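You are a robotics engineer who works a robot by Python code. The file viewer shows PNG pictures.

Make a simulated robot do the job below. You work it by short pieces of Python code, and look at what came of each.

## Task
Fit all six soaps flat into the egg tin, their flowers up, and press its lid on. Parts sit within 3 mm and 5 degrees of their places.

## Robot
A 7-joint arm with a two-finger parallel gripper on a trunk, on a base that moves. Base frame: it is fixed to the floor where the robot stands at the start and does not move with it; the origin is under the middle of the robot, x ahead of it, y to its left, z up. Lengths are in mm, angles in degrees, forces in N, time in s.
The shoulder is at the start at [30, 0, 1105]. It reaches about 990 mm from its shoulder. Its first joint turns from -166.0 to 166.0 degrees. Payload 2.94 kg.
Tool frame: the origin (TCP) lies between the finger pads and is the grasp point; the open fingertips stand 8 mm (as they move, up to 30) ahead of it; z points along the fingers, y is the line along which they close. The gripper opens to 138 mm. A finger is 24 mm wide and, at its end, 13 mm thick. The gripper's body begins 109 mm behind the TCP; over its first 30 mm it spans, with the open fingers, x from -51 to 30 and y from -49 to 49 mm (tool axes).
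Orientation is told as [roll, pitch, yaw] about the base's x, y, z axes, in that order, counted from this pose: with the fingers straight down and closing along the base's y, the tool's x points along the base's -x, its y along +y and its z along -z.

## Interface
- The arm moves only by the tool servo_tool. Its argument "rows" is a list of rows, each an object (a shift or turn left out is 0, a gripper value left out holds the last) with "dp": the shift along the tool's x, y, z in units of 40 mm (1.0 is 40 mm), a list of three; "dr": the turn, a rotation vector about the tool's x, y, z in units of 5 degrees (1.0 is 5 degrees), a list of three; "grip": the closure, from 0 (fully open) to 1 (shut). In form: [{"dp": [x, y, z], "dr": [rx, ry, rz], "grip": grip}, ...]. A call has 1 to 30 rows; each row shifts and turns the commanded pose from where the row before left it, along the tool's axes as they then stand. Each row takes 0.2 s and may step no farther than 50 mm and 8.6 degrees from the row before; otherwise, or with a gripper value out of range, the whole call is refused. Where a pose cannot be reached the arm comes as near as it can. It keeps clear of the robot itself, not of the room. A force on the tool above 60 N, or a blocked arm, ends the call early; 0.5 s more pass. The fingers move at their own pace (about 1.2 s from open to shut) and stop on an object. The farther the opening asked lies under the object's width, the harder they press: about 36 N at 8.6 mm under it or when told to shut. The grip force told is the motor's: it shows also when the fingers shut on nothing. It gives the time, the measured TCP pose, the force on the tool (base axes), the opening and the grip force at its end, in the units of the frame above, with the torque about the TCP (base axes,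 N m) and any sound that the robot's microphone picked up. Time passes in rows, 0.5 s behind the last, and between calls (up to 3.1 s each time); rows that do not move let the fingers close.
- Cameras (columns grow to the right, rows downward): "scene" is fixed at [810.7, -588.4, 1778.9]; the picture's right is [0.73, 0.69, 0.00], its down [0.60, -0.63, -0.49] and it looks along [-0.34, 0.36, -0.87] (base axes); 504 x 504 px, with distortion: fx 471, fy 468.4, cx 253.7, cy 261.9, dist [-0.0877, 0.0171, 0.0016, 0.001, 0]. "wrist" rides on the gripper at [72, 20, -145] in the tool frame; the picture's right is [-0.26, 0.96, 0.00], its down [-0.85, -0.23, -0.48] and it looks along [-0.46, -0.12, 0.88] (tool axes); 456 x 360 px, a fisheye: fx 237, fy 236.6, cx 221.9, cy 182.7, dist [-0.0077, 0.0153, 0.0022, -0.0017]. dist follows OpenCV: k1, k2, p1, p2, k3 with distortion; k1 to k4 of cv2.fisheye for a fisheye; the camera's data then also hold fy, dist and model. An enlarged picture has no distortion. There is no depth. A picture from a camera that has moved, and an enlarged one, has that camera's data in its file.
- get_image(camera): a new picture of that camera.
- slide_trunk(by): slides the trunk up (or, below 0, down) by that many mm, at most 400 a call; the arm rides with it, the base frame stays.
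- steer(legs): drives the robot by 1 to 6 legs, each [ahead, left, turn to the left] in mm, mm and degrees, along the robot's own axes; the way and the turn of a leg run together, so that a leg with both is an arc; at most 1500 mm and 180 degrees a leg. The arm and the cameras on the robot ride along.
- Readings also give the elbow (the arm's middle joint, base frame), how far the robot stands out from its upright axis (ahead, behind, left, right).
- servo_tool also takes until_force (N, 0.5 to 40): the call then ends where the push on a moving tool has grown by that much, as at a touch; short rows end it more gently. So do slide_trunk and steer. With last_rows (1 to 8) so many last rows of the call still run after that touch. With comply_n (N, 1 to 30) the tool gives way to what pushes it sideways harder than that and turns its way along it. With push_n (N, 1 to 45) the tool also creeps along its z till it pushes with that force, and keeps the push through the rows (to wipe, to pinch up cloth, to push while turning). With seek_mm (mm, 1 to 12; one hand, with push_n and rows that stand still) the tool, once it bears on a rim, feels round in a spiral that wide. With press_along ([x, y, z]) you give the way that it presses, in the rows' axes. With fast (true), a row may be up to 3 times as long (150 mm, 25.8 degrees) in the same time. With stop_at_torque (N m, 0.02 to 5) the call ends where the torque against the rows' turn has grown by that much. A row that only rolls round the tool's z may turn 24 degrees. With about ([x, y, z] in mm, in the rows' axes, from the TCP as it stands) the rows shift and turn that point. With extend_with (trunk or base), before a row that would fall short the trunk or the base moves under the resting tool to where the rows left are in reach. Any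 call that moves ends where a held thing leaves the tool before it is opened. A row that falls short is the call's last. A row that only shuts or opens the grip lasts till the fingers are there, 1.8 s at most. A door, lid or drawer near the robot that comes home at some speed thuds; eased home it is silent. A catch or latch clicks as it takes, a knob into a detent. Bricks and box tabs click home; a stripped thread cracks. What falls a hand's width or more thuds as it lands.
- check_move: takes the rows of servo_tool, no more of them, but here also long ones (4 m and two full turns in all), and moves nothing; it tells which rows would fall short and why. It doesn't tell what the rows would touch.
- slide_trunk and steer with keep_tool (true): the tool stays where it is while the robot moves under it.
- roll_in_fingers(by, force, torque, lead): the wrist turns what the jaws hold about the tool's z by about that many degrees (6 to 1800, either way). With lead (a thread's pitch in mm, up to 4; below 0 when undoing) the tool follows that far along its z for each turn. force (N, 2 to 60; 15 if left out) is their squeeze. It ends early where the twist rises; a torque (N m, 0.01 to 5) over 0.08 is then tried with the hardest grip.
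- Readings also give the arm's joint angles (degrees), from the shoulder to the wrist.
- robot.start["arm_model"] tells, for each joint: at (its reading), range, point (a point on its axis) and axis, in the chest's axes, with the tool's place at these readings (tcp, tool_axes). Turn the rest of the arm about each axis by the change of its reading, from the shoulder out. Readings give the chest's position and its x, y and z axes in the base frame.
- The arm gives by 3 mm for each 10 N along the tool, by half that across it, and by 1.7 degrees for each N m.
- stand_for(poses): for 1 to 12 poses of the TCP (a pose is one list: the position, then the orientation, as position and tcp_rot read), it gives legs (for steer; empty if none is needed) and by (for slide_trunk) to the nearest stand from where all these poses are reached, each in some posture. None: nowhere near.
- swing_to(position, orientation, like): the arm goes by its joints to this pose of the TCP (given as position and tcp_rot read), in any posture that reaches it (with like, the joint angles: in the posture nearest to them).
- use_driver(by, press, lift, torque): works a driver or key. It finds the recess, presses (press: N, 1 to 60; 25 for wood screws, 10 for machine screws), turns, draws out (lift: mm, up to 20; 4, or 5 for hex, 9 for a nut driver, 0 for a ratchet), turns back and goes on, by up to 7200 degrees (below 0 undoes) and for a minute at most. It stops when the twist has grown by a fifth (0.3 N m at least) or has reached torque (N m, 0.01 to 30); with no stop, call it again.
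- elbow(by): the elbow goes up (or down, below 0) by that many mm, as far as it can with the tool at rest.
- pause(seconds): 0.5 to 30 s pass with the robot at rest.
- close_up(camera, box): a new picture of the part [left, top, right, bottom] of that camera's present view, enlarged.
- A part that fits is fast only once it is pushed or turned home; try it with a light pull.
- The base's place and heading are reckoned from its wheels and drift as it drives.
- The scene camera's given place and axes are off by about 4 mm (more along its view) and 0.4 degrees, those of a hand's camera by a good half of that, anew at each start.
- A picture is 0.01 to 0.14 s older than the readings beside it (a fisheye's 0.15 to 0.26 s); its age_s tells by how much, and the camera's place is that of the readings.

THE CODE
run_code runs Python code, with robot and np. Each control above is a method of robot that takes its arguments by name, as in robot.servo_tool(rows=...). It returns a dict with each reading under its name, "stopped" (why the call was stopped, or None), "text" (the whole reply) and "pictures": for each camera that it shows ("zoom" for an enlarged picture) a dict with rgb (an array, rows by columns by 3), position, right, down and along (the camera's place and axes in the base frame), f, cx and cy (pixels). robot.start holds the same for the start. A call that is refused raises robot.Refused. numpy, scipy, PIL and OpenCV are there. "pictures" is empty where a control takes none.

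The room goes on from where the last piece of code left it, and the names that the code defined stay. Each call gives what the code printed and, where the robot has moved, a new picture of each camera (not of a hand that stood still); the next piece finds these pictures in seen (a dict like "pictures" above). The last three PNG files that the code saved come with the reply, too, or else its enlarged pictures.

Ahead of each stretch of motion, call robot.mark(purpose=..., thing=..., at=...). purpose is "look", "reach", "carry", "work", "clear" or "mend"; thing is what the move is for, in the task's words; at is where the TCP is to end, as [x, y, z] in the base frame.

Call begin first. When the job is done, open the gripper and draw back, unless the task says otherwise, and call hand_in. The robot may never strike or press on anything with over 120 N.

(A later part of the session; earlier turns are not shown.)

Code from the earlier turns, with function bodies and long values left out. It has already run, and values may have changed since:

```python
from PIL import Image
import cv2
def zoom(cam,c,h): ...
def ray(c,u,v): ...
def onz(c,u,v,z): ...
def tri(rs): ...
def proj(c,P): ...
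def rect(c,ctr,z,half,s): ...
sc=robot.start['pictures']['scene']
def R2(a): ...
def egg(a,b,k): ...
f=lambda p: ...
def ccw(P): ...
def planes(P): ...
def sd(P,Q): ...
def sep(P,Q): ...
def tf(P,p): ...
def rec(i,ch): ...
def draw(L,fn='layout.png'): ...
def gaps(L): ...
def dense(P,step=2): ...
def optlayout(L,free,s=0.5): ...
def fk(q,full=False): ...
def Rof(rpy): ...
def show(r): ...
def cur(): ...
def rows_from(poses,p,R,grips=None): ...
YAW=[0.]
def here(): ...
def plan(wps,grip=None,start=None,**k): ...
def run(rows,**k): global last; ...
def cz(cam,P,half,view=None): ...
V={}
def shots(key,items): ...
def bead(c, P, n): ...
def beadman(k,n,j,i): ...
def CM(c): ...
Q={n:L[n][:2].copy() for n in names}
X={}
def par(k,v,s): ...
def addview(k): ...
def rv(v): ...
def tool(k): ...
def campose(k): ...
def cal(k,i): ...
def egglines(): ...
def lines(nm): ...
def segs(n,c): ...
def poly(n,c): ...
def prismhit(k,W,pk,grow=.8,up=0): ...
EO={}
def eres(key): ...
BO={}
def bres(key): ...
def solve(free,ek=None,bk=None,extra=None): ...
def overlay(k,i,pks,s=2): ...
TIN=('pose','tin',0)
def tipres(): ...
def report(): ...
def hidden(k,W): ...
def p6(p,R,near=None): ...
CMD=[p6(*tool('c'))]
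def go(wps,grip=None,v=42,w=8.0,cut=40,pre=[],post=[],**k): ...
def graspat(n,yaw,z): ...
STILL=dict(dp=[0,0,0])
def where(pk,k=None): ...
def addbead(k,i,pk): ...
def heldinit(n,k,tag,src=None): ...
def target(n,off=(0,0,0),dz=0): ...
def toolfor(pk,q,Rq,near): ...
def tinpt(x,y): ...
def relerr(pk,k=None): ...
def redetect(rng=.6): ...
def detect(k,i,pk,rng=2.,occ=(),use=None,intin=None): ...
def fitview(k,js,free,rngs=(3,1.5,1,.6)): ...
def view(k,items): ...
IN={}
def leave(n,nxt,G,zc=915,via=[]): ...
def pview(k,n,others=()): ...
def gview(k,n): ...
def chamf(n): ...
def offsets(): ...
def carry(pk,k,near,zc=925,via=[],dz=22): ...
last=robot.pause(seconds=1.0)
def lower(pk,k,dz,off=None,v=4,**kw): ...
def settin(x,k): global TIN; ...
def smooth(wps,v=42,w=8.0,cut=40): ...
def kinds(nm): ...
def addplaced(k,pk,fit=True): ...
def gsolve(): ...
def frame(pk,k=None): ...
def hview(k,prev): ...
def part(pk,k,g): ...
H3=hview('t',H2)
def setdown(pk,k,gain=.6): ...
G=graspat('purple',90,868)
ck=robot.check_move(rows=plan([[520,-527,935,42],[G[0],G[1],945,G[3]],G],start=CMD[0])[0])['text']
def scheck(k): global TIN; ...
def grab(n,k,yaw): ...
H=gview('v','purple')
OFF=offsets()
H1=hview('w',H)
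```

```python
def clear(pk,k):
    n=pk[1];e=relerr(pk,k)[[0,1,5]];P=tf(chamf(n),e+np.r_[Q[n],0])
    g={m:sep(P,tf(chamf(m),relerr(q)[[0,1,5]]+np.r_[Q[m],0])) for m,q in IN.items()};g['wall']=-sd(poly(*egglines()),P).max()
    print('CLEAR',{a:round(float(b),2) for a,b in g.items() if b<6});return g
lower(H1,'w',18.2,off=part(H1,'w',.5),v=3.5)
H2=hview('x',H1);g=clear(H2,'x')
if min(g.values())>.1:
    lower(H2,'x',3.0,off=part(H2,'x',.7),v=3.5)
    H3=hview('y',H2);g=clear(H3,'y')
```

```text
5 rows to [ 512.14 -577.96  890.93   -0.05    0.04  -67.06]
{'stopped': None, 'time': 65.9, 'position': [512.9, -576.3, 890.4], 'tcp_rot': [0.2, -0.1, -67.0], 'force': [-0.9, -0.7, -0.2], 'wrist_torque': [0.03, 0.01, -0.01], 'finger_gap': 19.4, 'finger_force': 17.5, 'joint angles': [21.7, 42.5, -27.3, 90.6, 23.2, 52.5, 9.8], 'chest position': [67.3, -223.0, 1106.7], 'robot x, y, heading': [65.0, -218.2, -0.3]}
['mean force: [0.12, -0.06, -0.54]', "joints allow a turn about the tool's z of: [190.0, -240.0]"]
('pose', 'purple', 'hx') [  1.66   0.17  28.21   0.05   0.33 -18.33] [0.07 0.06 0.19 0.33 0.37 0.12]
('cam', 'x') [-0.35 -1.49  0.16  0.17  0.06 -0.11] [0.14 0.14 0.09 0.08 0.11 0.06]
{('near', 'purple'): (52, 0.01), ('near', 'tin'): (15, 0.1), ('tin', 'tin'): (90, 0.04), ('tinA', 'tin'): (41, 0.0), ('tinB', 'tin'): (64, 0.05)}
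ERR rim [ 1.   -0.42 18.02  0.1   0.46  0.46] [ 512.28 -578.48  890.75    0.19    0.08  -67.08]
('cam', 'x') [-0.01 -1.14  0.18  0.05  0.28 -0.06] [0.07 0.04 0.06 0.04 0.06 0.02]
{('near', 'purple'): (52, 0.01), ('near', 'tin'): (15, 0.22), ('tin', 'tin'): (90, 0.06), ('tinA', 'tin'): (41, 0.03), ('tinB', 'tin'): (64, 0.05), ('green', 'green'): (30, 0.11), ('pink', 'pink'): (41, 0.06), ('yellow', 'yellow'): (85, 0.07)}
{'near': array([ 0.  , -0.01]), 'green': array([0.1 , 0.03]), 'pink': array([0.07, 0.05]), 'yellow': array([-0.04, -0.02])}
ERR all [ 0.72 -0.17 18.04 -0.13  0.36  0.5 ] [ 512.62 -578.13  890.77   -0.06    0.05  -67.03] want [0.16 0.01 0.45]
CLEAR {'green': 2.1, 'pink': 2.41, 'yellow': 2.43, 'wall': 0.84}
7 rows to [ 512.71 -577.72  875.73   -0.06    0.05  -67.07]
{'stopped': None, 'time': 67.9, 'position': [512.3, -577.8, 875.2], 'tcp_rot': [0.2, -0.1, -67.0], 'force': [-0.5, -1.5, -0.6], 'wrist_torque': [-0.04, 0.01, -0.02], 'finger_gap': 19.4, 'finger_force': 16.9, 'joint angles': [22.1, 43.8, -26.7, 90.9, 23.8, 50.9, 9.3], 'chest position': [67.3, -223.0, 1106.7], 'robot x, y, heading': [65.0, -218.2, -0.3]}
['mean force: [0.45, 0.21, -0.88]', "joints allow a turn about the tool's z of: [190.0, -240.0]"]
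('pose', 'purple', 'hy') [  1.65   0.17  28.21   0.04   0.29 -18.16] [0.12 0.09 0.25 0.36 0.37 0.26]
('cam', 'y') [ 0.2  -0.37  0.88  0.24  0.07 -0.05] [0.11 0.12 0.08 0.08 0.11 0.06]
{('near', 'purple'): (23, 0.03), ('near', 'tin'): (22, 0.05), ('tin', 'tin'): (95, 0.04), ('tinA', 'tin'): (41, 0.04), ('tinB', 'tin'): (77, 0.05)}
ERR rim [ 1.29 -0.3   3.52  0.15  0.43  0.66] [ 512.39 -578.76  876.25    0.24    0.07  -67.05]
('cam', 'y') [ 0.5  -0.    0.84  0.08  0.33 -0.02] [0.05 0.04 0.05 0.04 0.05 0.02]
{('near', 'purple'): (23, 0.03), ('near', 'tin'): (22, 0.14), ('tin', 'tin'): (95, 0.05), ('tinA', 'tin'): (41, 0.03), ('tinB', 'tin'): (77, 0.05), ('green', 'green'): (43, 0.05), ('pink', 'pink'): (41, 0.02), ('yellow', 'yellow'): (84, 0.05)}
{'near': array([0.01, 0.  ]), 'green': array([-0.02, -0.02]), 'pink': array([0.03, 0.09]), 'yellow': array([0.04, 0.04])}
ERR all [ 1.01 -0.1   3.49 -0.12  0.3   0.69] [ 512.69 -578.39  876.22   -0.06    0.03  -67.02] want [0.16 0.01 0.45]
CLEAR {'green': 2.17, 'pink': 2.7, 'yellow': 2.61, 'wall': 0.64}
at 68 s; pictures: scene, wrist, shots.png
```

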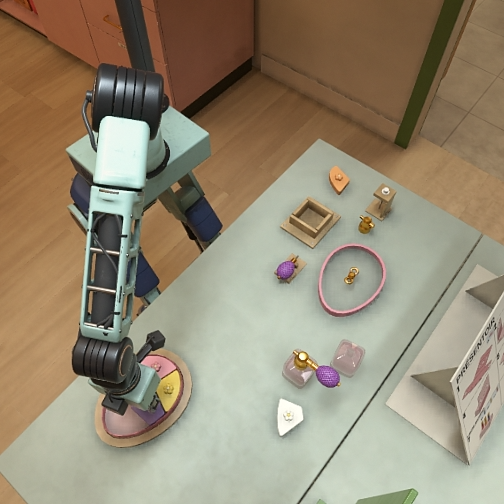

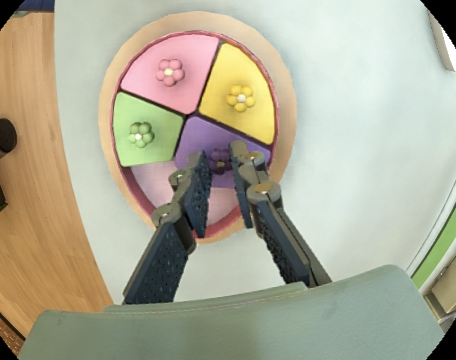

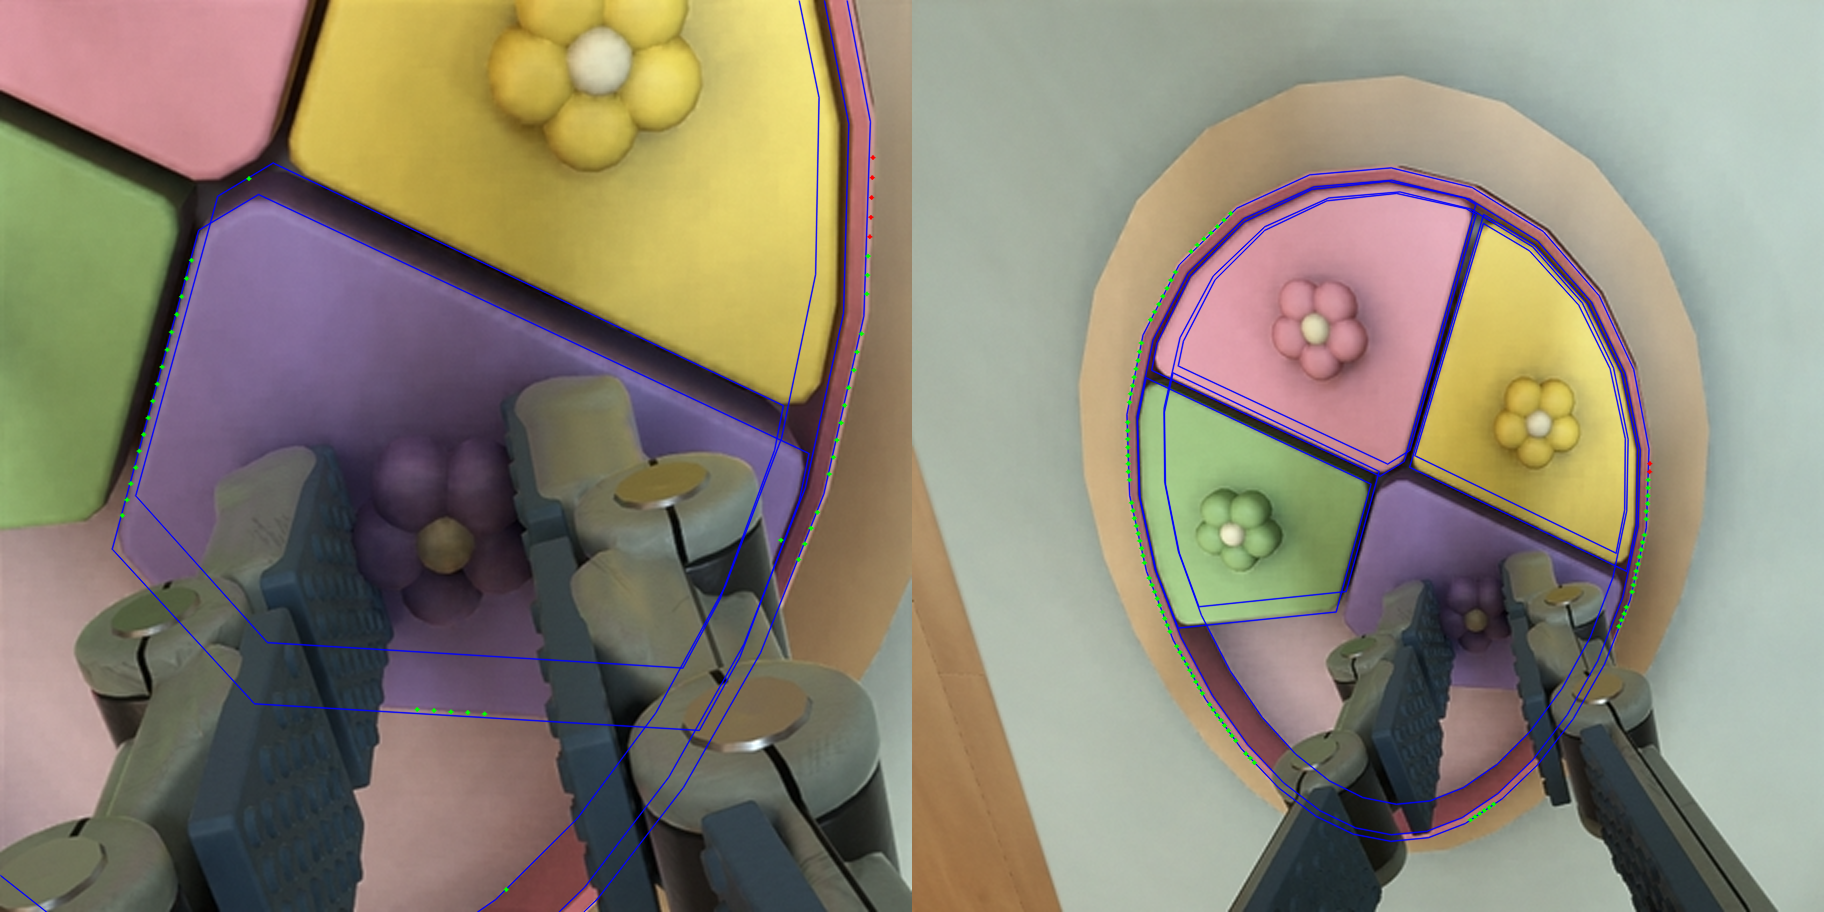

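```python
cs=cal('s','tin')|{a:sc[a] for a in('f','fy','cx','cy','dist','model','rgb')}
wi=cal('i','full')
print('cap',tri([ray(cs,302,356),ray(wi,53,245)]),'bulb',tri([ray(cs,328,376),ray(wi,27,263)]))
V['s']['bot']=zoom('scene',(305,390),60)
im=rect(cal('s','bot'),[715,-360],830,110,4)
for yaw,cc in((46.4,(255,0,0)),(10.4,(0,0,255))):
    G=graspat('white',yaw,0);P=np.array([[-14,-45],[14,-45],[14,45],[-14,45]])@R2(yaw).T+G[:2]
    cv2.polylines(im,[np.round((P-[715,-360])*[4,-4]+440).astype(np.int32)],True,cc,1)
Image.fromarray(im).save('bot.png')
for n in('white','orange'):
    for phi in(-72,-36,0,36,72):
        P=np.array([[-25.3,-12],[25.3,-12],[25.3,12],[-25.3,12]])@R2(phi).T+Q[n]+X['bead',n];print(n,phi,round(-sd(poly(*egglines()),P).max(),1))
```

```text
cap (array([ 680.65, -319.13,  924.93]), [1.03, 1.03]) bulb (array([ 740.54, -314.44,  922.69]), [0.46, 0.46])
white -72 -4.4
white -36 -5.4
white 0 -1.1
white 36 5.3
white 72 -3.8
orange -72 -2.1
orange -36 2.9
orange 0 -4.3
orange 36 -5.2
orange 72 -5.8
at 68 s; pictures: bot.png
```

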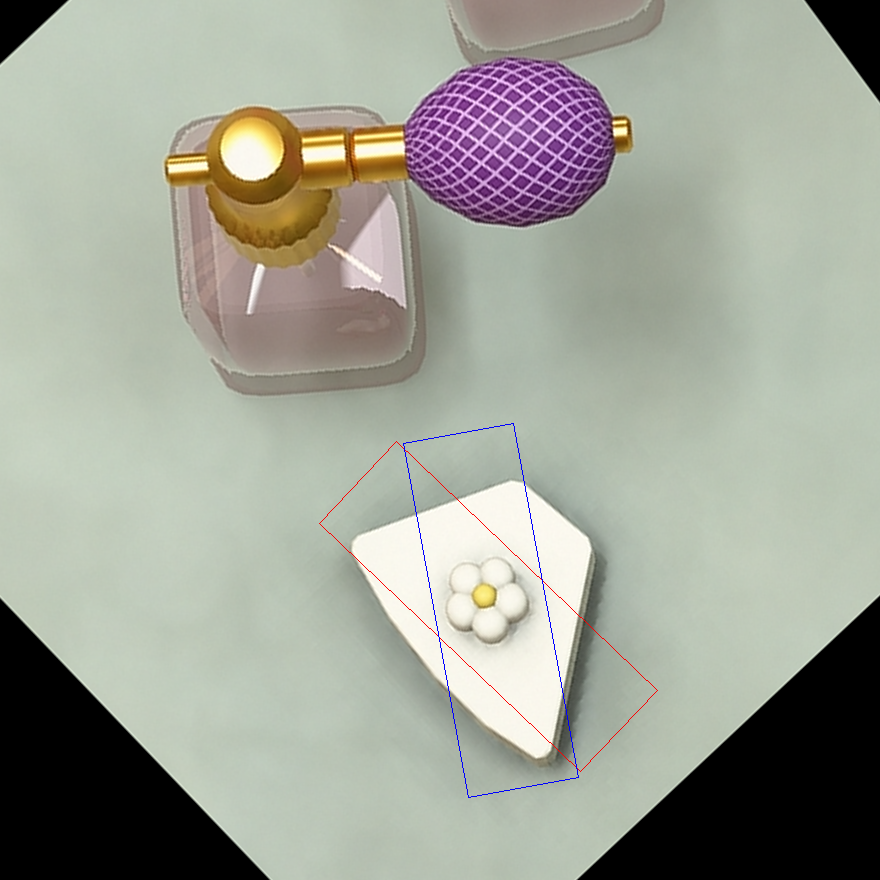

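```python
def leave(n,nxt,G,zc=915,via=[],hov=17):
    c=CMD[0].copy()
    robot.mark(purpose='clear',thing=n+' soap',at=[float(c[0]),float(c[1]),zc])
    run([dict(grip=.82)]);h=here();c[3:]=h[3:];c[:3]=(c[:3]+h[:3])/2
    robot.mark(purpose='reach',thing=nxt,at=G[:3])
    s=np.sign(G[3]-c[5])*min(3,abs(G[3]-c[5])/5)
    rows,P=plan([[c[0],c[1],c[2]+10,c[5]],[c[0],c[1],zc,c[5]+s]]+via+[[G[0],G[1],zc,G[3]-s],[G[0],G[1],G[2]+hov,G[3]]],start=c,cut=22)
    for r,p in zip(rows,P):
        if p[2]>c[2]+12: r['grip']=.76;break
    print(len(rows),'rows');YAW[0]=P[-1][5];r=run(rows+[STILL]*2);CMD[0]=P[-1]
G=graspat('white',-133,866.5);print(G)
ck=robot.check_move(rows=plan([[512,-578,920,-70],[G[0],G[1],920,G[3]],G],start=CMD[0])[0])['text'];print(ck)
if ck.startswith('every'):
    OFF['purple']=np.array([-.3,0,.45]);setdown(H3,'y',.9)
    if abs(last['force'][2])<6:
        leave('purple','white soap',G,zc=918)
        pview('z','white');scheck('s4')
```

```text
[726.9898964623939, -401.5205835211246, 866.5, -133.60908358209218]
every row is in reach
{'stopped': None, 'time': 68.8, 'position': [512.2, -577.1, 874.2], 'tcp_rot': [0.2, -0.1, -67.0], 'force': [-1.0, 0.1, -0.2], 'wrist_torque': [-0.02, 0.03, -0.01], 'finger_gap': 19.4, 'finger_force': 17.3, 'joint angles': [22.0, 44.1, -26.6, 91.1, 23.8, 50.5, 9.4], 'chest position': [67.2, -223.0, 1106.8], 'robot x, y, heading': [65.0, -218.2, -0.3]}
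['mean force: [-0.46, -0.22, -0.1]', "joints allow a turn about the tool's z of: [190.0, -240.0]"]
{'stopped': None, 'time': 69.4, 'position': [512.7, -576.9, 874.4], 'tcp_rot': [0.2, -0.1, -67.0], 'force': [1.1, 0.2, 2.2], 'wrist_torque': [0.04, 0.02, 0.01], 'finger_gap': 23.9, 'finger_force': 0.0, 'joint angles': [22.0, 44.1, -26.6, 91.0, 23.8, 50.6, 9.4], 'chest position': [67.1, -222.8, 1106.8], 'robot x, y, heading': [65.0, -218.2, -0.3]}
['mean force: [0.19, 0.15, 1.69]', "joints allow a turn about the tool's z of: [190.0, -240.0]"]
14 rows
{'stopped': None, 'time': 73.1, 'position': [727.4, -400.5, 881.6], 'tcp_rot': [-0.3, -0.3, -134.0], 'force': [-0.2, 0.3, 0.9], 'wrist_torque': [0.0, -0.01, -0.02], 'finger_gap': 33.0, 'finger_force': 0.1, 'joint angles': [-0.9, 62.8, -37.5, 56.9, 34.9, 70.3, 102.1], 'chest position': [67.2, -223.0, 1106.7], 'robot x, y, heading': [65.0, -218.2, -0.3]}
['mean force: [0.15, 0.03, -0.03]', "joints allow a turn about the tool's z of: [80.0, -300.0]"]
('cam', 'z') [-0.32 -0.57  0.02  0.    0.01  0.19] [0.14 0.12 0.22 0.13 0.13 0.16]
{('white', 'white'): (41, 0.03)}
[ 725.92 -401.59  881.07   -0.22   -0.3  -133.81]
('pose', 'green', 'is4') [ 448.81 -564.68  -85.48] [0.05 0.03 0.1 ]
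('pose', 'pink', 'is4') [ 467.53 -515.61  -84.86] [0.06 0.04 0.12]
('pose', 'yellow', 'is4') [ 520.44 -527.66  -85.29] [0.04 0.04 0.09]
('pose', 'purple', 'is4') [ 511.75 -575.48  -85.28] [0.04 0.06 0.19]
{('green', 'green'): (55, 0.0), ('pink', 'pink'): (42, 0.03), ('yellow', 'yellow'): (54, 0.02), ('purple', 'purple'): (28, 0.02)}
('pose', 'tin', 'ts4') [ 488.72 -575.51  -85.86] [0.02 0.03 0.05]
{('green', 'green'): (55, 0.0), ('pink', 'pink'): (42, 0.03), ('yellow', 'yellow'): (54, 0.02), ('purple', 'purple'): (28, 0.02), ('tin0', 'tin'): (112, 0.05), ('tin1', 'tin'): (32, 0.04)}
tin moved [-0.01 -0.01  0.01]
PLACE green [ 0.49 -0.84  0.38]
PLACE pink [-0.53 -0.21  1.  ]
PLACE yellow [-0.23  0.24  0.57]
PLACE purple [-0.35 -0.41  0.58]
at 73 s; pictures: scene, wrist, shots.png, sc.png
```

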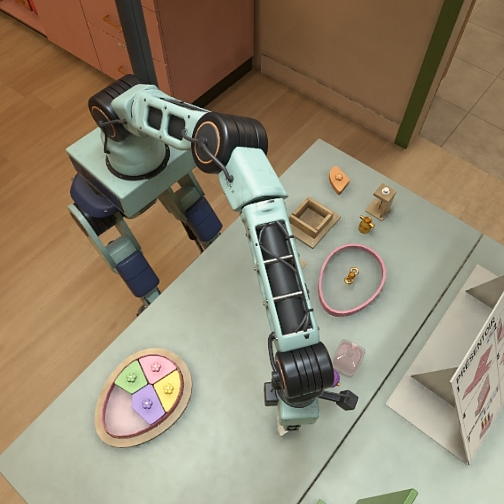

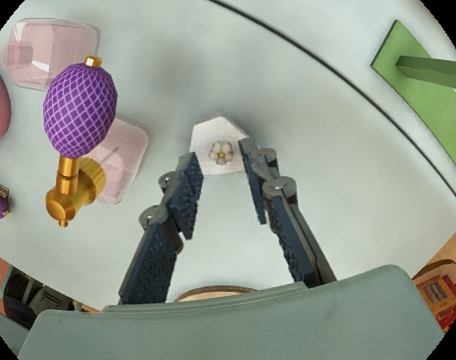

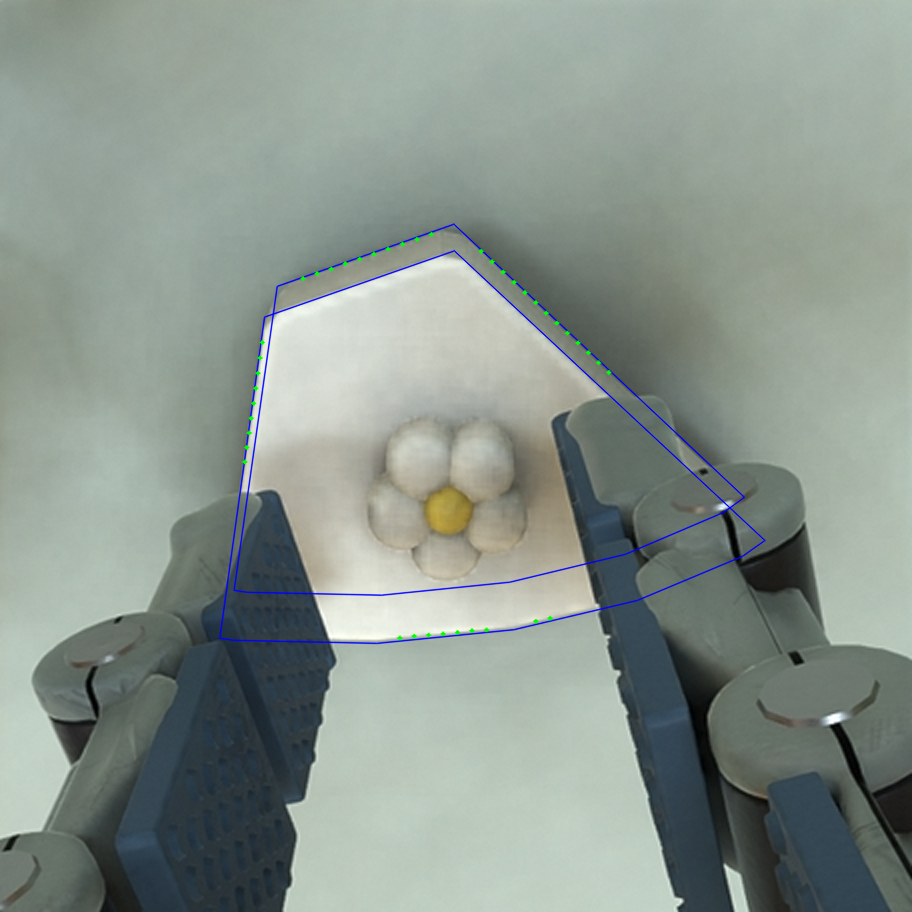

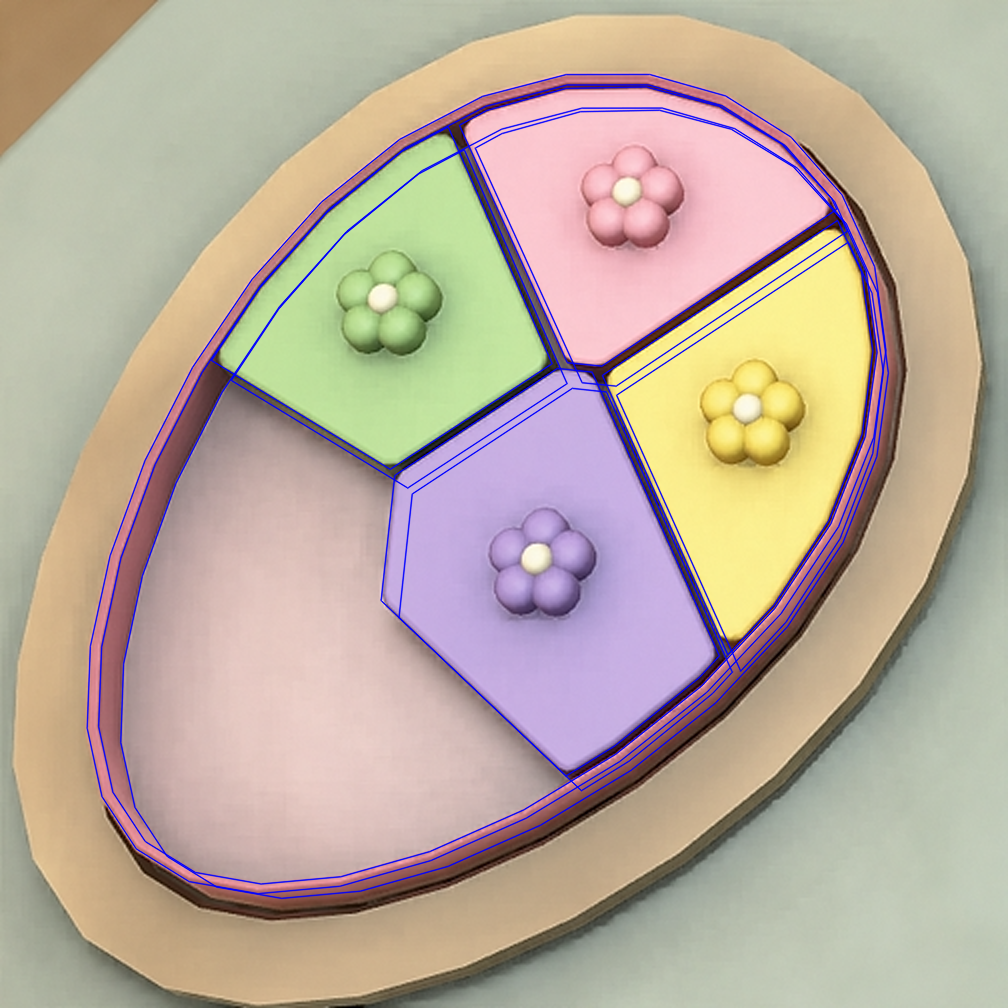

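```python
def grab(n,k,yaw):
    CMD[0]=p6(*tool(k));CMD[0][3:5]=(CMD[0][3:5]+last['tcp_rot'][:2])/2;G=graspat(n,yaw,X['ztop'][0]+29.3);c=CMD[0]
    robot.mark(purpose='reach',thing=n+' soap',at=G[:3])
    d=np.array(G[:2])-c[:2];G[:2]=c[:2]+d*max(.7,1-1./np.linalg.norm(d))
    r=go([[G[0],G[1],c[2]-7,G[3]],G],v=6,cut=3,until_force=4)
    if not r['stopped']: run([dict(grip=.895),STILL])
grab('white','z',-133)
H=gview('A','white');OFF=offsets()
if 18.5<last['finger_gap']<21 and X[H][2]<31.5:
    carry(H,'A',-140,zc=920,dz=26)
    H1=hview('B',H);clear(H1,'B')
```

```text
5 rows to [ 726.67 -401.54  866.05    0.      0.   -133.61]
{'stopped': None, 'time': 74.5, 'position': [726.9, -402.6, 868.3], 'tcp_rot': [0.3, 0.1, -133.5], 'force': [-0.6, 0.4, 0.7], 'wrist_torque': [0.04, -0.01, -0.02], 'finger_gap': 33.0, 'finger_force': 0.2, 'joint angles': [-0.9, 63.4, -36.9, 58.1, 35.4, 67.9, 101.0], 'chest position': [67.2, -223.0, 1106.7], 'robot x, y, heading': [65.0, -218.2, -0.3]}
["joints allow a turn about the tool's z of: [80.0, -300.0]"]
{'stopped': None, 'time': 75.5, 'position': [727.0, -402.5, 868.2], 'tcp_rot': [0.3, 0.1, -133.5], 'force': [-0.4, -0.1, 0.4], 'wrist_torque': [0.0, -0.02, 0.02], 'finger_gap': 19.6, 'finger_force': 15.3, 'joint angles': [-0.9, 63.4, -36.9, 58.1, 35.4, 67.9, 101.0], 'chest position': [67.2, -223.0, 1106.7], 'robot x, y, heading': [65.0, -218.2, -0.3]}
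['mean force: [0.3, 0.07, 0.13]', "joints allow a turn about the tool's z of: [80.0, -300.0]"]
('pose', 'white', 'hA') [ 0.16  0.66 30.02 -0.34 -0.25 53.93] [0.1  0.07 0.26 0.32 0.35 0.2 ]
{('near', 'white'): (34, 0.03)}
{'green': (array([ 0.49, -0.84,  0.38]), 0.13), 'pink': (array([-0.53, -0.21,  1.  ]), 0.04), 'yellow': (array([-0.23,  0.24,  0.57]), 0.47), 'purple': (array([-0.35, -0.41,  0.58]), 1.41), 'white': (array([ 0.9 , -0.16,  0.41]), 0.35), 'orange': (array([0.31, 0.63, 0.46]), 0.29)} {('orange', 'white'): 1.88, ('orange', 'purple'): 1.94, ('yellow', 'pink'): 1.72, ('yellow', 'purple'): 1.57, ('pink', 'green'): 2.21, ('pink', 'purple'): 1.38, ('white', 'green'): 1.9, ('white', 'purple'): 1.91, ('green', 'purple'): 1.5}
14 rows to [ 463.75 -617.6   900.54    0.      0.   -139.38]
{'stopped': None, 'time': 78.8, 'position': [464.2, -616.2, 899.0], 'tcp_rot': [-0.2, 0.0, -139.6], 'force': [0.4, -0.6, -0.6], 'wrist_torque': [0.0, 0.0, -0.01], 'finger_gap': 19.6, 'finger_force': 15.7, 'joint angles': [18.4, 45.2, -42.0, 91.8, 34.6, 56.9, 67.8], 'chest position': [67.3, -223.0, 1106.6], 'robot x, y, heading': [65.0, -218.2, -0.3]}
['mean force: [0.27, 0.11, -0.89]', "joints allow a turn about the tool's z of: [120.0, -300.0]"]
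('pose', 'white', 'hB') [ 0.24  0.64 29.93 -0.3  -0.33 53.98] [0.09 0.06 0.22 0.32 0.39 0.2 ]
('cam', 'B') [-0.62 -0.33  1.57  0.06 -0.06  0.08] [0.14 0.18 0.1  0.11 0.1  0.05]
{('near', 'white'): (34, 0.02), ('near', 'tin'): (21, 0.0), ('tin', 'tin'): (123, 0.05), ('tinA', 'tin'): (47, 0.05), ('tinB', 'tin'): (79, 0.04)}
ERR rim [-0.44 -0.48 26.13 -0.48  0.26  0.35] [ 463.32 -616.46  900.59   -0.19    0.09 -139.5 ]
('cam', 'B') [ 0.13 -0.15  1.85 -0.03  0.42  0.06] [0.08 0.06 0.05 0.04 0.05 0.02]
{('near', 'white'): (34, 0.02), ('near', 'tin'): (21, 0.04), ('tin', 'tin'): (123, 0.07), ('tinA', 'tin'): (47, 0.07), ('tinB', 'tin'): (79, 0.06), ('green', 'green'): (43, 0.03), ('pink', 'pink'): (8, 0.04), ('yellow', 'yellow'): (51, 0.18), ('purple', 'purple'): (91, 0.1)}
{'near': array([0.04, 0.  ]), 'green': array([0.14, 0.08]), 'pink': array([-0.07,  0.03]), 'yellow': array([ 0.03, -0.22]), 'purple': array([-0.02, -0.03])}
ERR all [-0.53  0.03 26.41 -0.97  0.2   0.32] [ 464.07 -616.28  900.87   -0.43   -0.34 -139.52] want [ 0.9  -0.16  0.41]
CLEAR {'green': 0.5, 'purple': 0.82, 'wall': 1.02}
at 79 s; pictures: scene, wrist, shots.png
```

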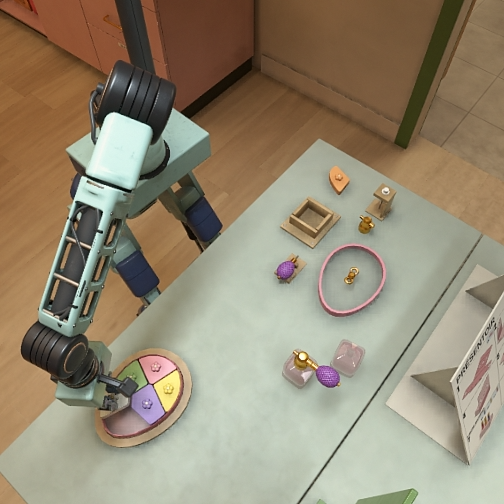

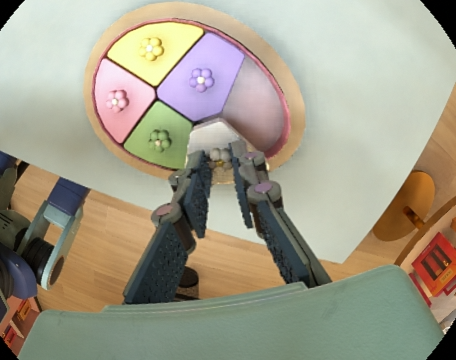

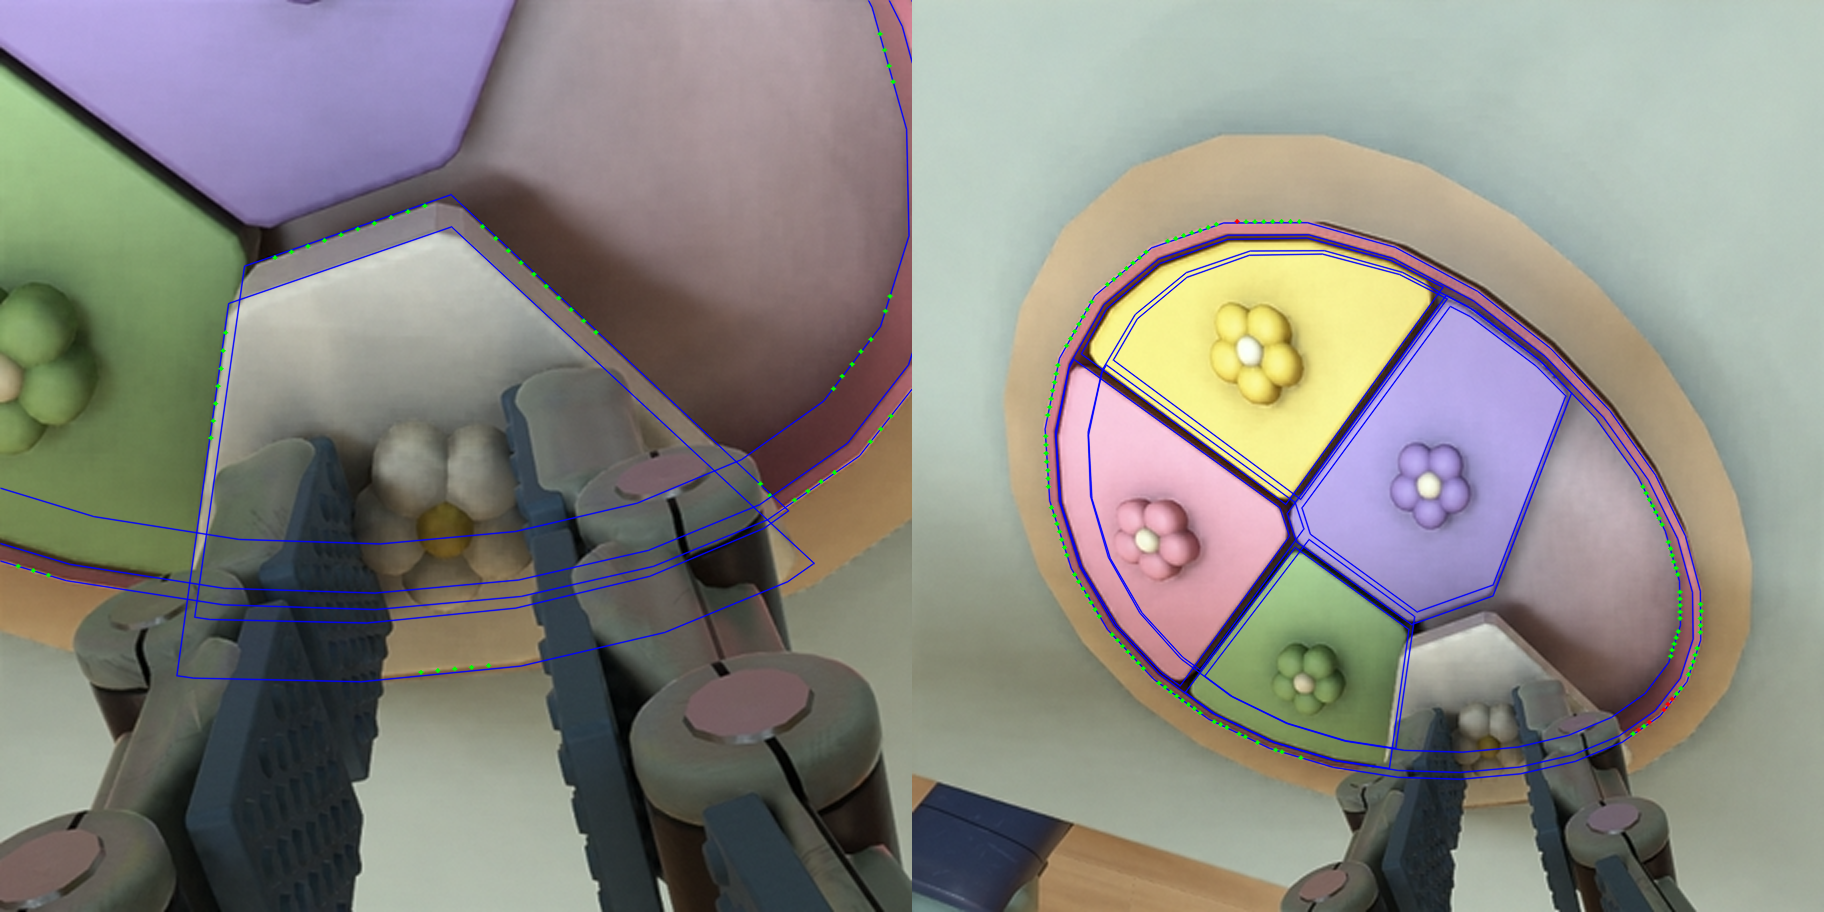

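```python
gsolve();print(relerr(H1,'B'));OFF=offsets();OFF['white']=OFF['white']+[-.2,-.1,0]
lower(H1,'B',18.2,off=part(H1,'B',.8),v=3.5)
H2=hview('C',H1);g=clear(H2,'C')
if min(v for a,v in g.items() if a!='wall')>.5 and g['wall']>-.3:
    lower(H2,'C',3.0,off=part(H2,'C',.7),v=3.5)
    H3=hview('D',H2);g=clear(H3,'D')
```

```text
25 s {'gw': array([1.01]), 'g': array([1.5]), 't': array([2.]), 'r': array([1.19]), 'ztop': array([836.56]), 'h': array([15.78]), 'zrim': array([845.57]), 'depth': array([17.09]), 'zb': array([8.3]), 'mount': array([-3.8 , -0.56,  3.23, -0.21,  0.25,  0.02]), 'tip': array([27.7 , 19.61, 11.83]), 'zi': array([-0.84]), 'o2': array([0.19]), 'zin': array([0.2])}
{'s': array([-4.62,  3.82,  0.14,  0.07,  0.06, -0.29]), 'a': array([ 0.11, -0.26,  0.17, -0.01, -0.13, -0.  ]), 'b': array([-0.57, -0.39, -0.12,  0.1 ,  0.33, -0.11]), 'c': array([ 1.1 , -0.81,  1.5 ,  0.08,  0.14, -0.03]), 'd': array([-0.49, -0.58, -0.39, -0.06,  0.22,  0.1 ]), 'f': array([ 0.88,  0.38,  0.22,  0.11,  0.12, -0.2 ]), 'g': array([ 0.62,  1.08, -0.  ,  0.09,  0.02,  0.11]), 'i': array([-0.2 , -0.4 , -0.24,  0.21,  0.03,  0.09]), 'j': array([-0., -0.,  0.,  0., -0., -0.]), 'l': array([-0.08, -0.35, -0.53,  0.08,  0.04,  0.08]), 'o': array([ 0.03,  0.33, -1.27, -0.  ,  0.02,  0.02]), 'p': array([ 0.,  0., -0., -0., -0.,  0.]), 'q': array([ 0.6 ,  0.17, -0.71,  0.07,  0.23, -0.09]), 'r': array([ 0.49, -0.07,  0.02,  0.09,  0.2 , -0.04]), 't': array([-0.76,  0.48, -0.24,  0.  ,  0.15, -0.11]), 'u': array([-0.19,  0.28, -0.31, -0.02,  0.22, -0.02]), 'v': array([-0., -0.,  0., -0., -0., -0.]), 'w': array([-0.23,  0.87, -0.18,  0.02,  0.1 , -0.01]), 'x': array([-0.2 , -1.  , -0.08,  0.02,  0.1 , -0.05]), 'y': array([ 0.33,  0.12,  0.62,  0.08,  0.14, -0.03]), 'z': array([-0.3 , -0.56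, -0.04,  0.01,  0.  ,  0.16]), 'A': array([ 0.,  0., -0., -0.,  0.,  0.]), 'B': array([-0.07, -0.14,  1.47,  0.  ,  0.18,  0.02])}
[-0.48 -0.18 26.2  -0.8   0.2   0.4 ]
{'green': (array([ 0.54, -0.94,  0.39]), -0.01), 'pink': (array([-0.4 , -0.45,  1.  ]), 0.17), 'yellow': (array([-0.15, -0.1 ,  0.57]), 0.77), 'purple': (array([-0.26, -0.69,  0.62]), 1.59), 'white': (array([ 0.88, -0.16,  0.39]), 0.33), 'orange': (array([0.29, 0.54, 0.42]), 0.34)} {('orange', 'white'): 1.93, ('orange', 'purple'): 1.93, ('yellow', 'pink'): 1.74, ('yellow', 'purple'): 1.67, ('pink', 'green'): 2.21, ('pink', 'purple'): 1.46, ('white', 'green'): 1.98, ('white', 'purple'): 1.74, ('green', 'purple'): 1.47}
5 rows to [ 463.87 -617.2   892.49   -0.3    -0.13 -139.56]
{'stopped': None, 'time': 80.4, 'position': [465.8, -617.0, 892.0], 'tcp_rot': [-0.2, 0.0, -139.6], 'force': [0.6, 0.2, -0.9], 'wrist_torque': [-0.01, 0.02, -0.01], 'finger_gap': 19.6, 'finger_force': 15.9, 'joint angles': [18.8, 46.0, -41.6, 91.8, 35.0, 56.2, 67.5], 'chest position': [67.3, -223.0, 1106.5], 'robot x, y, heading': [65.0, -218.2, -0.3]}
['mean force: [-0.23, 0.02, -0.49]', "joints allow a turn about the tool's z of: [120.0, -300.0]"]
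('pose', 'white', 'hC') [ 0.24  0.66 29.86 -0.37 -0.43 54.04] [0.09 0.06 0.22 0.32 0.39 0.21]
('cam', 'C') [-0.63 -0.05 -0.22  0.07 -0.06 -0.01] [0.13 0.17 0.11 0.11 0.1  0.05]
{('near', 'white'): (34, 0.01), ('near', 'tin'): (14, 0.09), ('tin', 'tin'): (125, 0.04), ('tinA', 'tin'): (45, 0.05), ('tinB', 'tin'): (77, 0.04)}
ERR rim [ 0.73 -0.02 18.09 -0.69  0.27  0.32] [ 464.01 -617.48  892.21   -0.26    0.03 -139.62]
('cam', 'C') [-0.47  0.01 -0.16  0.04  0.04 -0.02] [0.07 0.05 0.05 0.04 0.05 0.02]
{('near', 'white'): (34, 0.01), ('near', 'tin'): (14, 0.07), ('tin', 'tin'): (125, 0.04), ('tinA', 'tin'): (45, 0.03), ('tinB', 'tin'): (77, 0.04), ('green', 'green'): (44, 0.06), ('pink', 'pink'): (35, 0.02), ('yellow', 'yellow'): (57, 0.04), ('purple', 'purple'): (91, 0.03)}
{'near': array([-0.06,  0.  ]), 'green': array([ 0.06, -0.02]), 'pink': array([0.05, 0.02]), 'yellow': array([-0.08, -0.16]), 'purple': array([-0.03, -0.14])}
ERR all [ 0.69  0.09 18.16 -0.8   0.25  0.31] [ 464.17 -617.42  892.27   -0.3    -0.07 -139.62] want [ 0.68 -0.26  0.39]
CLEAR {'green': 1.81, 'purple': 1.41, 'wall': 0.58}
7 rows to [ 463.92 -617.43  877.12   -0.3    -0.07 -139.56]
{'stopped': None, 'time': 82.4, 'position': [463.1, -616.7, 875.7], 'tcp_rot': [-0.2, 0.0, -139.6], 'force': [-0.6, 0.5, 0.1], 'wrist_torque': [0.02, -0.04, 0.0], 'finger_gap': 19.6, 'finger_force': 15.3, 'joint angles': [19.4, 47.2, -40.6, 92.4, 36.0, 54.4, 66.8], 'chest position': [67.3, -223.0, 1106.5], 'robot x, y, heading': [65.0, -218.2, -0.3]}
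['mean force: [0.32, 0.04, -0.58]', "joints allow a turn about the tool's z of: [120.0, -300.0]"]
('pose', 'white', 'hD') [ 0.3   0.66 29.89 -0.52 -0.49 54.  ] [0.11 0.06 0.24 0.35 0.41 0.24]
('cam', 'D') [ 0.1  -0.24  0.08  0.02 -0.07  0.01] [0.1  0.14 0.11 0.11 0.1  0.05]
{('near', 'white'): (24, 0.02), ('near', 'tin'): (11, 0.05), ('tin', 'tin'): (133, 0.04), ('tinA', 'tin'): (65, 0.05), ('tinB', 'tin'): (78, 0.04)}
ERR rim [ 0.37 -0.6   2.27 -0.78  0.29  0.3 ] [ 463.32 -617.17  876.41   -0.18    0.03 -139.59]
('cam', 'D') [ 0.27 -0.17  0.18 -0.01  0.08 -0.02] [0.05 0.04 0.04 0.03 0.05 0.02]
{('near', 'white'): (24, 0.02), ('near', 'tin'): (11, 0.04), ('tin', 'tin'): (133, 0.04), ('tinA', 'tin'): (65, 0.03), ('tinB', 'tin'): (78, 0.04), ('green', 'green'): (43, 0.04), ('pink', 'pink'): (24, 0.02), ('yellow', 'yellow'): (56, 0.03), ('purple', 'purple'): (91, 0.05)}
{'near': array([-0.03,  0.01]), 'green': array([-0.01, -0.03]), 'pink': array([-0.19,  0.07]), 'yellow': array([-0.1 , -0.11]), 'purple': array([-0.04, -0.1 ])}
ERR all [ 0.32 -0.5   2.36 -0.93  0.27  0.27] [ 463.49 -617.1   876.51   -0.25   -0.11 -139.62] want [ 0.68 -0.26  0.39]
CLEAR {'green': 1.32, 'purple': 1.62, 'wall': 0.28}
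at 82 s; pictures: scene, wrist, shots.png
```

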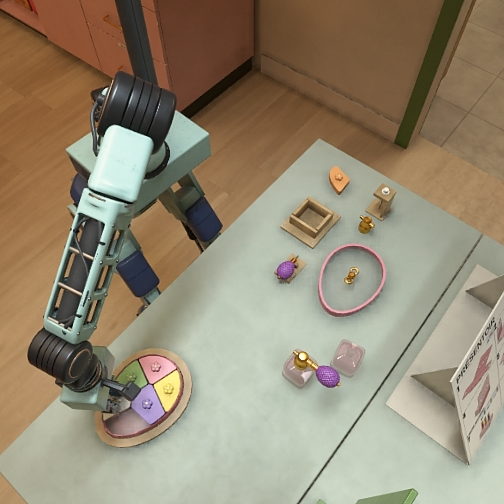

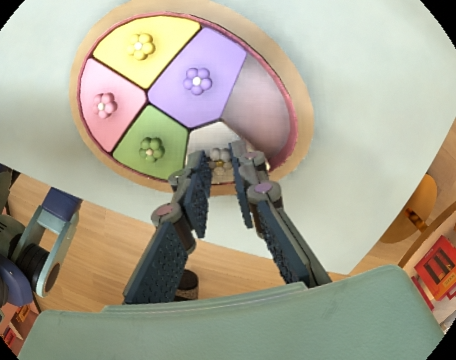

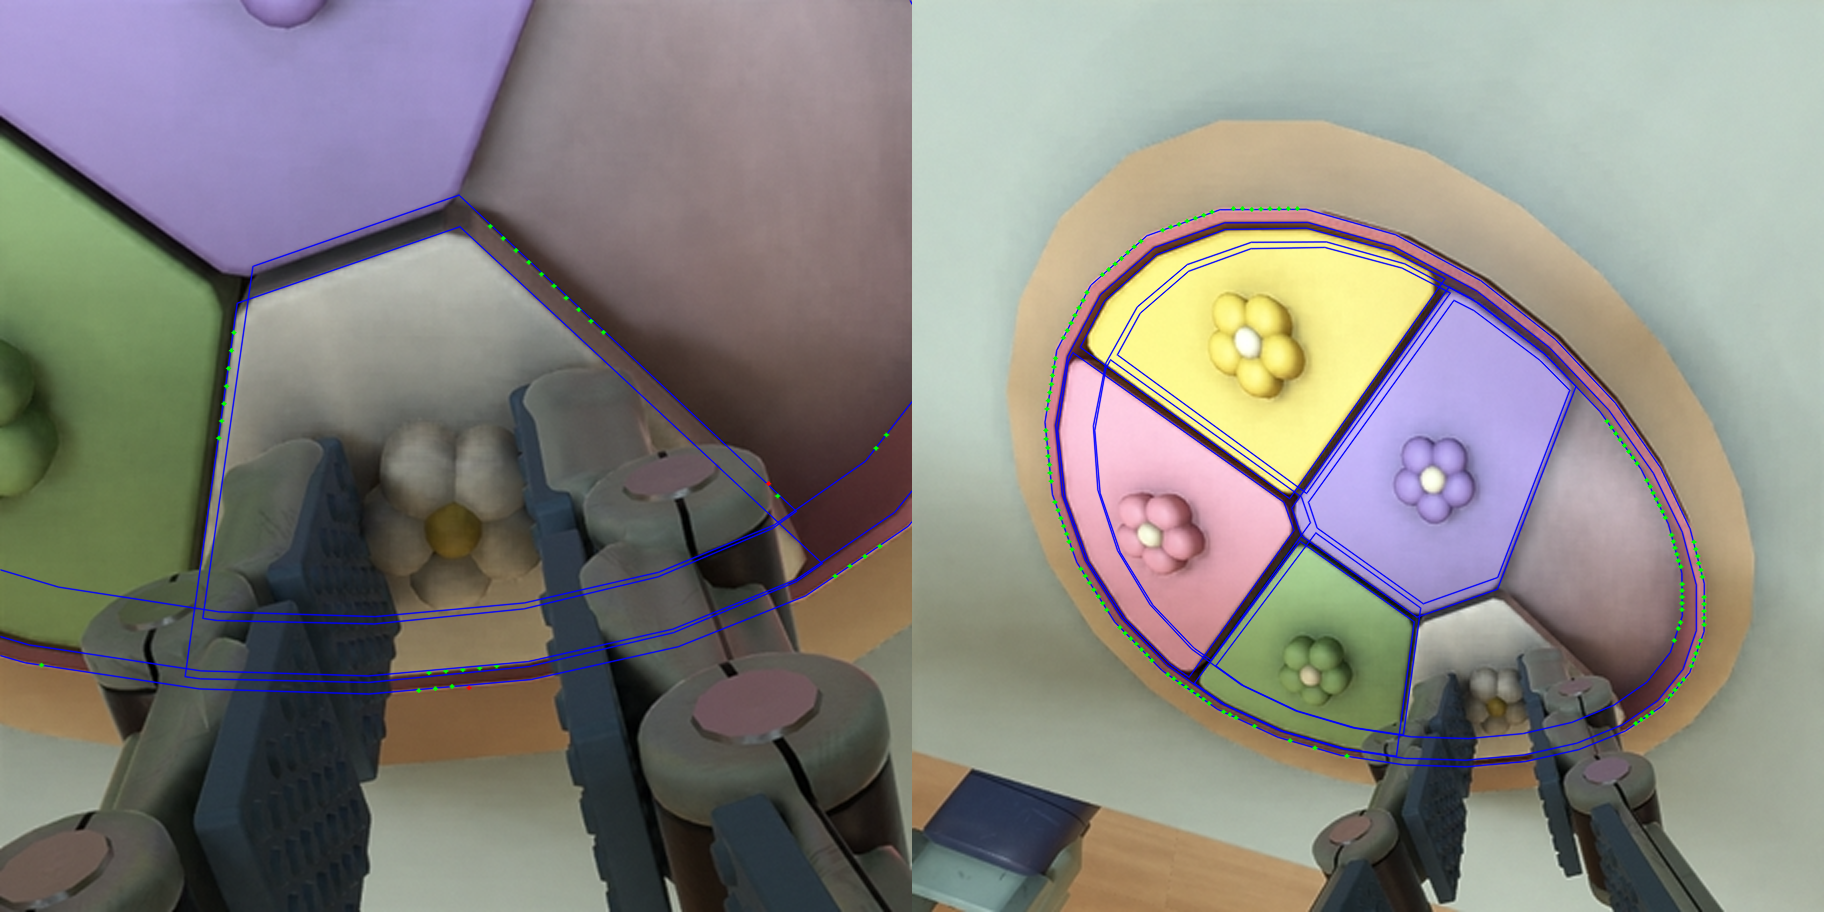

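```python
G=graspat('orange',-117,868);print(G)
ck=robot.check_move(rows=plan([[463,-617,930,-137],[470,-220,940,-127],[G[0],G[1],930,G[3]],G],start=CMD[0])[0])['text'];print(ck)
if ck.startswith('every'):
    setdown(H3,'D',0)
    if abs(last['force'][2])<6:
        leave('white','orange soap',G,zc=928,via=[[470,-220,940,-127]])
        pview('E','orange');scheck('s5')
```

```text
[429.4325703539138, 137.0084568274354, 868.0, -117.48573038998268]
every row is in reach
{'stopped': None, 'time': 83.3, 'position': [463.2, -617.1, 874.6], 'tcp_rot': [-0.1, 0.0, -139.6], 'force': [0.3, 0.1, 1.2], 'wrist_torque': [-0.05, -0.08, 0.02], 'finger_gap': 19.6, 'finger_force': 15.2, 'joint angles': [19.5, 47.3, -40.5, 92.5, 36.1, 54.1, 66.7], 'chest position': [67.2, -222.9, 1106.6], 'robot x, y, heading': [65.0, -218.2, -0.3]}
['mean force: [0.09, 0.26, 0.49]', "joints allow a turn about the tool's z of: [120.0, -300.0]"]
{'stopped': None, 'time': 83.9, 'position': [463.0, -617.0, 874.5], 'tcp_rot': [-0.1, 0.0, -139.6], 'force': [0.5, 0.0, 0.2], 'wrist_torque': [-0.03, 0.02, 0.0], 'finger_gap': 24.3, 'finger_force': 0.0, 'joint angles': [19.5, 47.3, -40.5, 92.5, 36.1, 54.0, 66.7], 'chest position': [67.2, -223.0, 1106.5], 'robot x, y, heading': [65.0, -218.2, -0.3]}
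['mean force: [0.45, -0.14, 0.28]', "joints allow a turn about the tool's z of: [120.0, -300.0]"]
25 rows
{'stopped': None, 'time': 89.4, 'position': [426.1, 137.5, 886.4], 'tcp_rot': [0.2, 0.1, -117.6], 'force': [-0.6, 0.5, 0.1], 'wrist_torque': [-0.01, -0.01, 0.01], 'finger_gap': 33.6, 'finger_force': 0.2, 'joint angles': [-71.9, 36.6, -31.6, 104.3, 25.5, 46.2, 145.0], 'chest position': [67.2, -223.0, 1106.6], 'robot x, y, heading': [65.0, -218.2, -0.3]}
['mean force: [0.17, 0.55, -0.15]', "joints allow a turn about the tool's z of: [50.0, -360.0]"]
('cam', 'E') [ 0.02  0.67  0.05 -0.01 -0.01 -0.01] [0.15 0.15 0.22 0.13 0.13 0.1 ]
{('orange', 'orange'): (52, 0.01)}
[ 426.25  137.34  886.89    0.22    0.1  -117.61]
('pose', 'green', 'is5') [ 448.99 -564.67  -85.44] [0.13 0.05 0.13]
('pose', 'pink', 'is5') [ 467.47 -515.65  -84.85] [0.05 0.03 0.12]
('pose', 'yellow', 'is5') [ 520.29 -527.7   -85.28] [0.03 0.03 0.09]
('pose', 'purple', 'is5') [ 511.66 -575.45  -85.2 ] [0.04 0.06 0.19]
('pose', 'white', 'is5') [ 464.17 -617.53  -85.62] [0.03 0.03 0.09]
{('green', 'green'): (39, 0.03), ('pink', 'pink'): (44, 0.03), ('yellow', 'yellow'): (54, 0.02), ('purple', 'purple'): (28, 0.01), ('white', 'white'): (70, 0.04)}
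('pose', 'tin', 'ts5') [ 488.74 -575.48  -85.8 ] [0.03 0.03 0.05]
{('green', 'green'): (39, 0.03), ('pink', 'pink'): (44, 0.03), ('yellow', 'yellow'): (54, 0.02), ('purple', 'purple'): (28, 0.01), ('white', 'white'): (70, 0.04), ('tin0', 'tin'): (81, 0.0), ('tin1', 'tin'): (67, 0.1)}
tin moved [-0.11 -0.06  0.09]
PLACE green [ 0.49 -0.66  0.36]
PLACE pink [-0.49 -0.24  0.95]
PLACE yellow [-0.13  0.12  0.52]
PLACE purple [-0.34 -0.53  0.6 ]
PLACE white [ 0.42 -0.32  0.18]
at 89 s; pictures: scene, wrist, shots.png, sc.png
```

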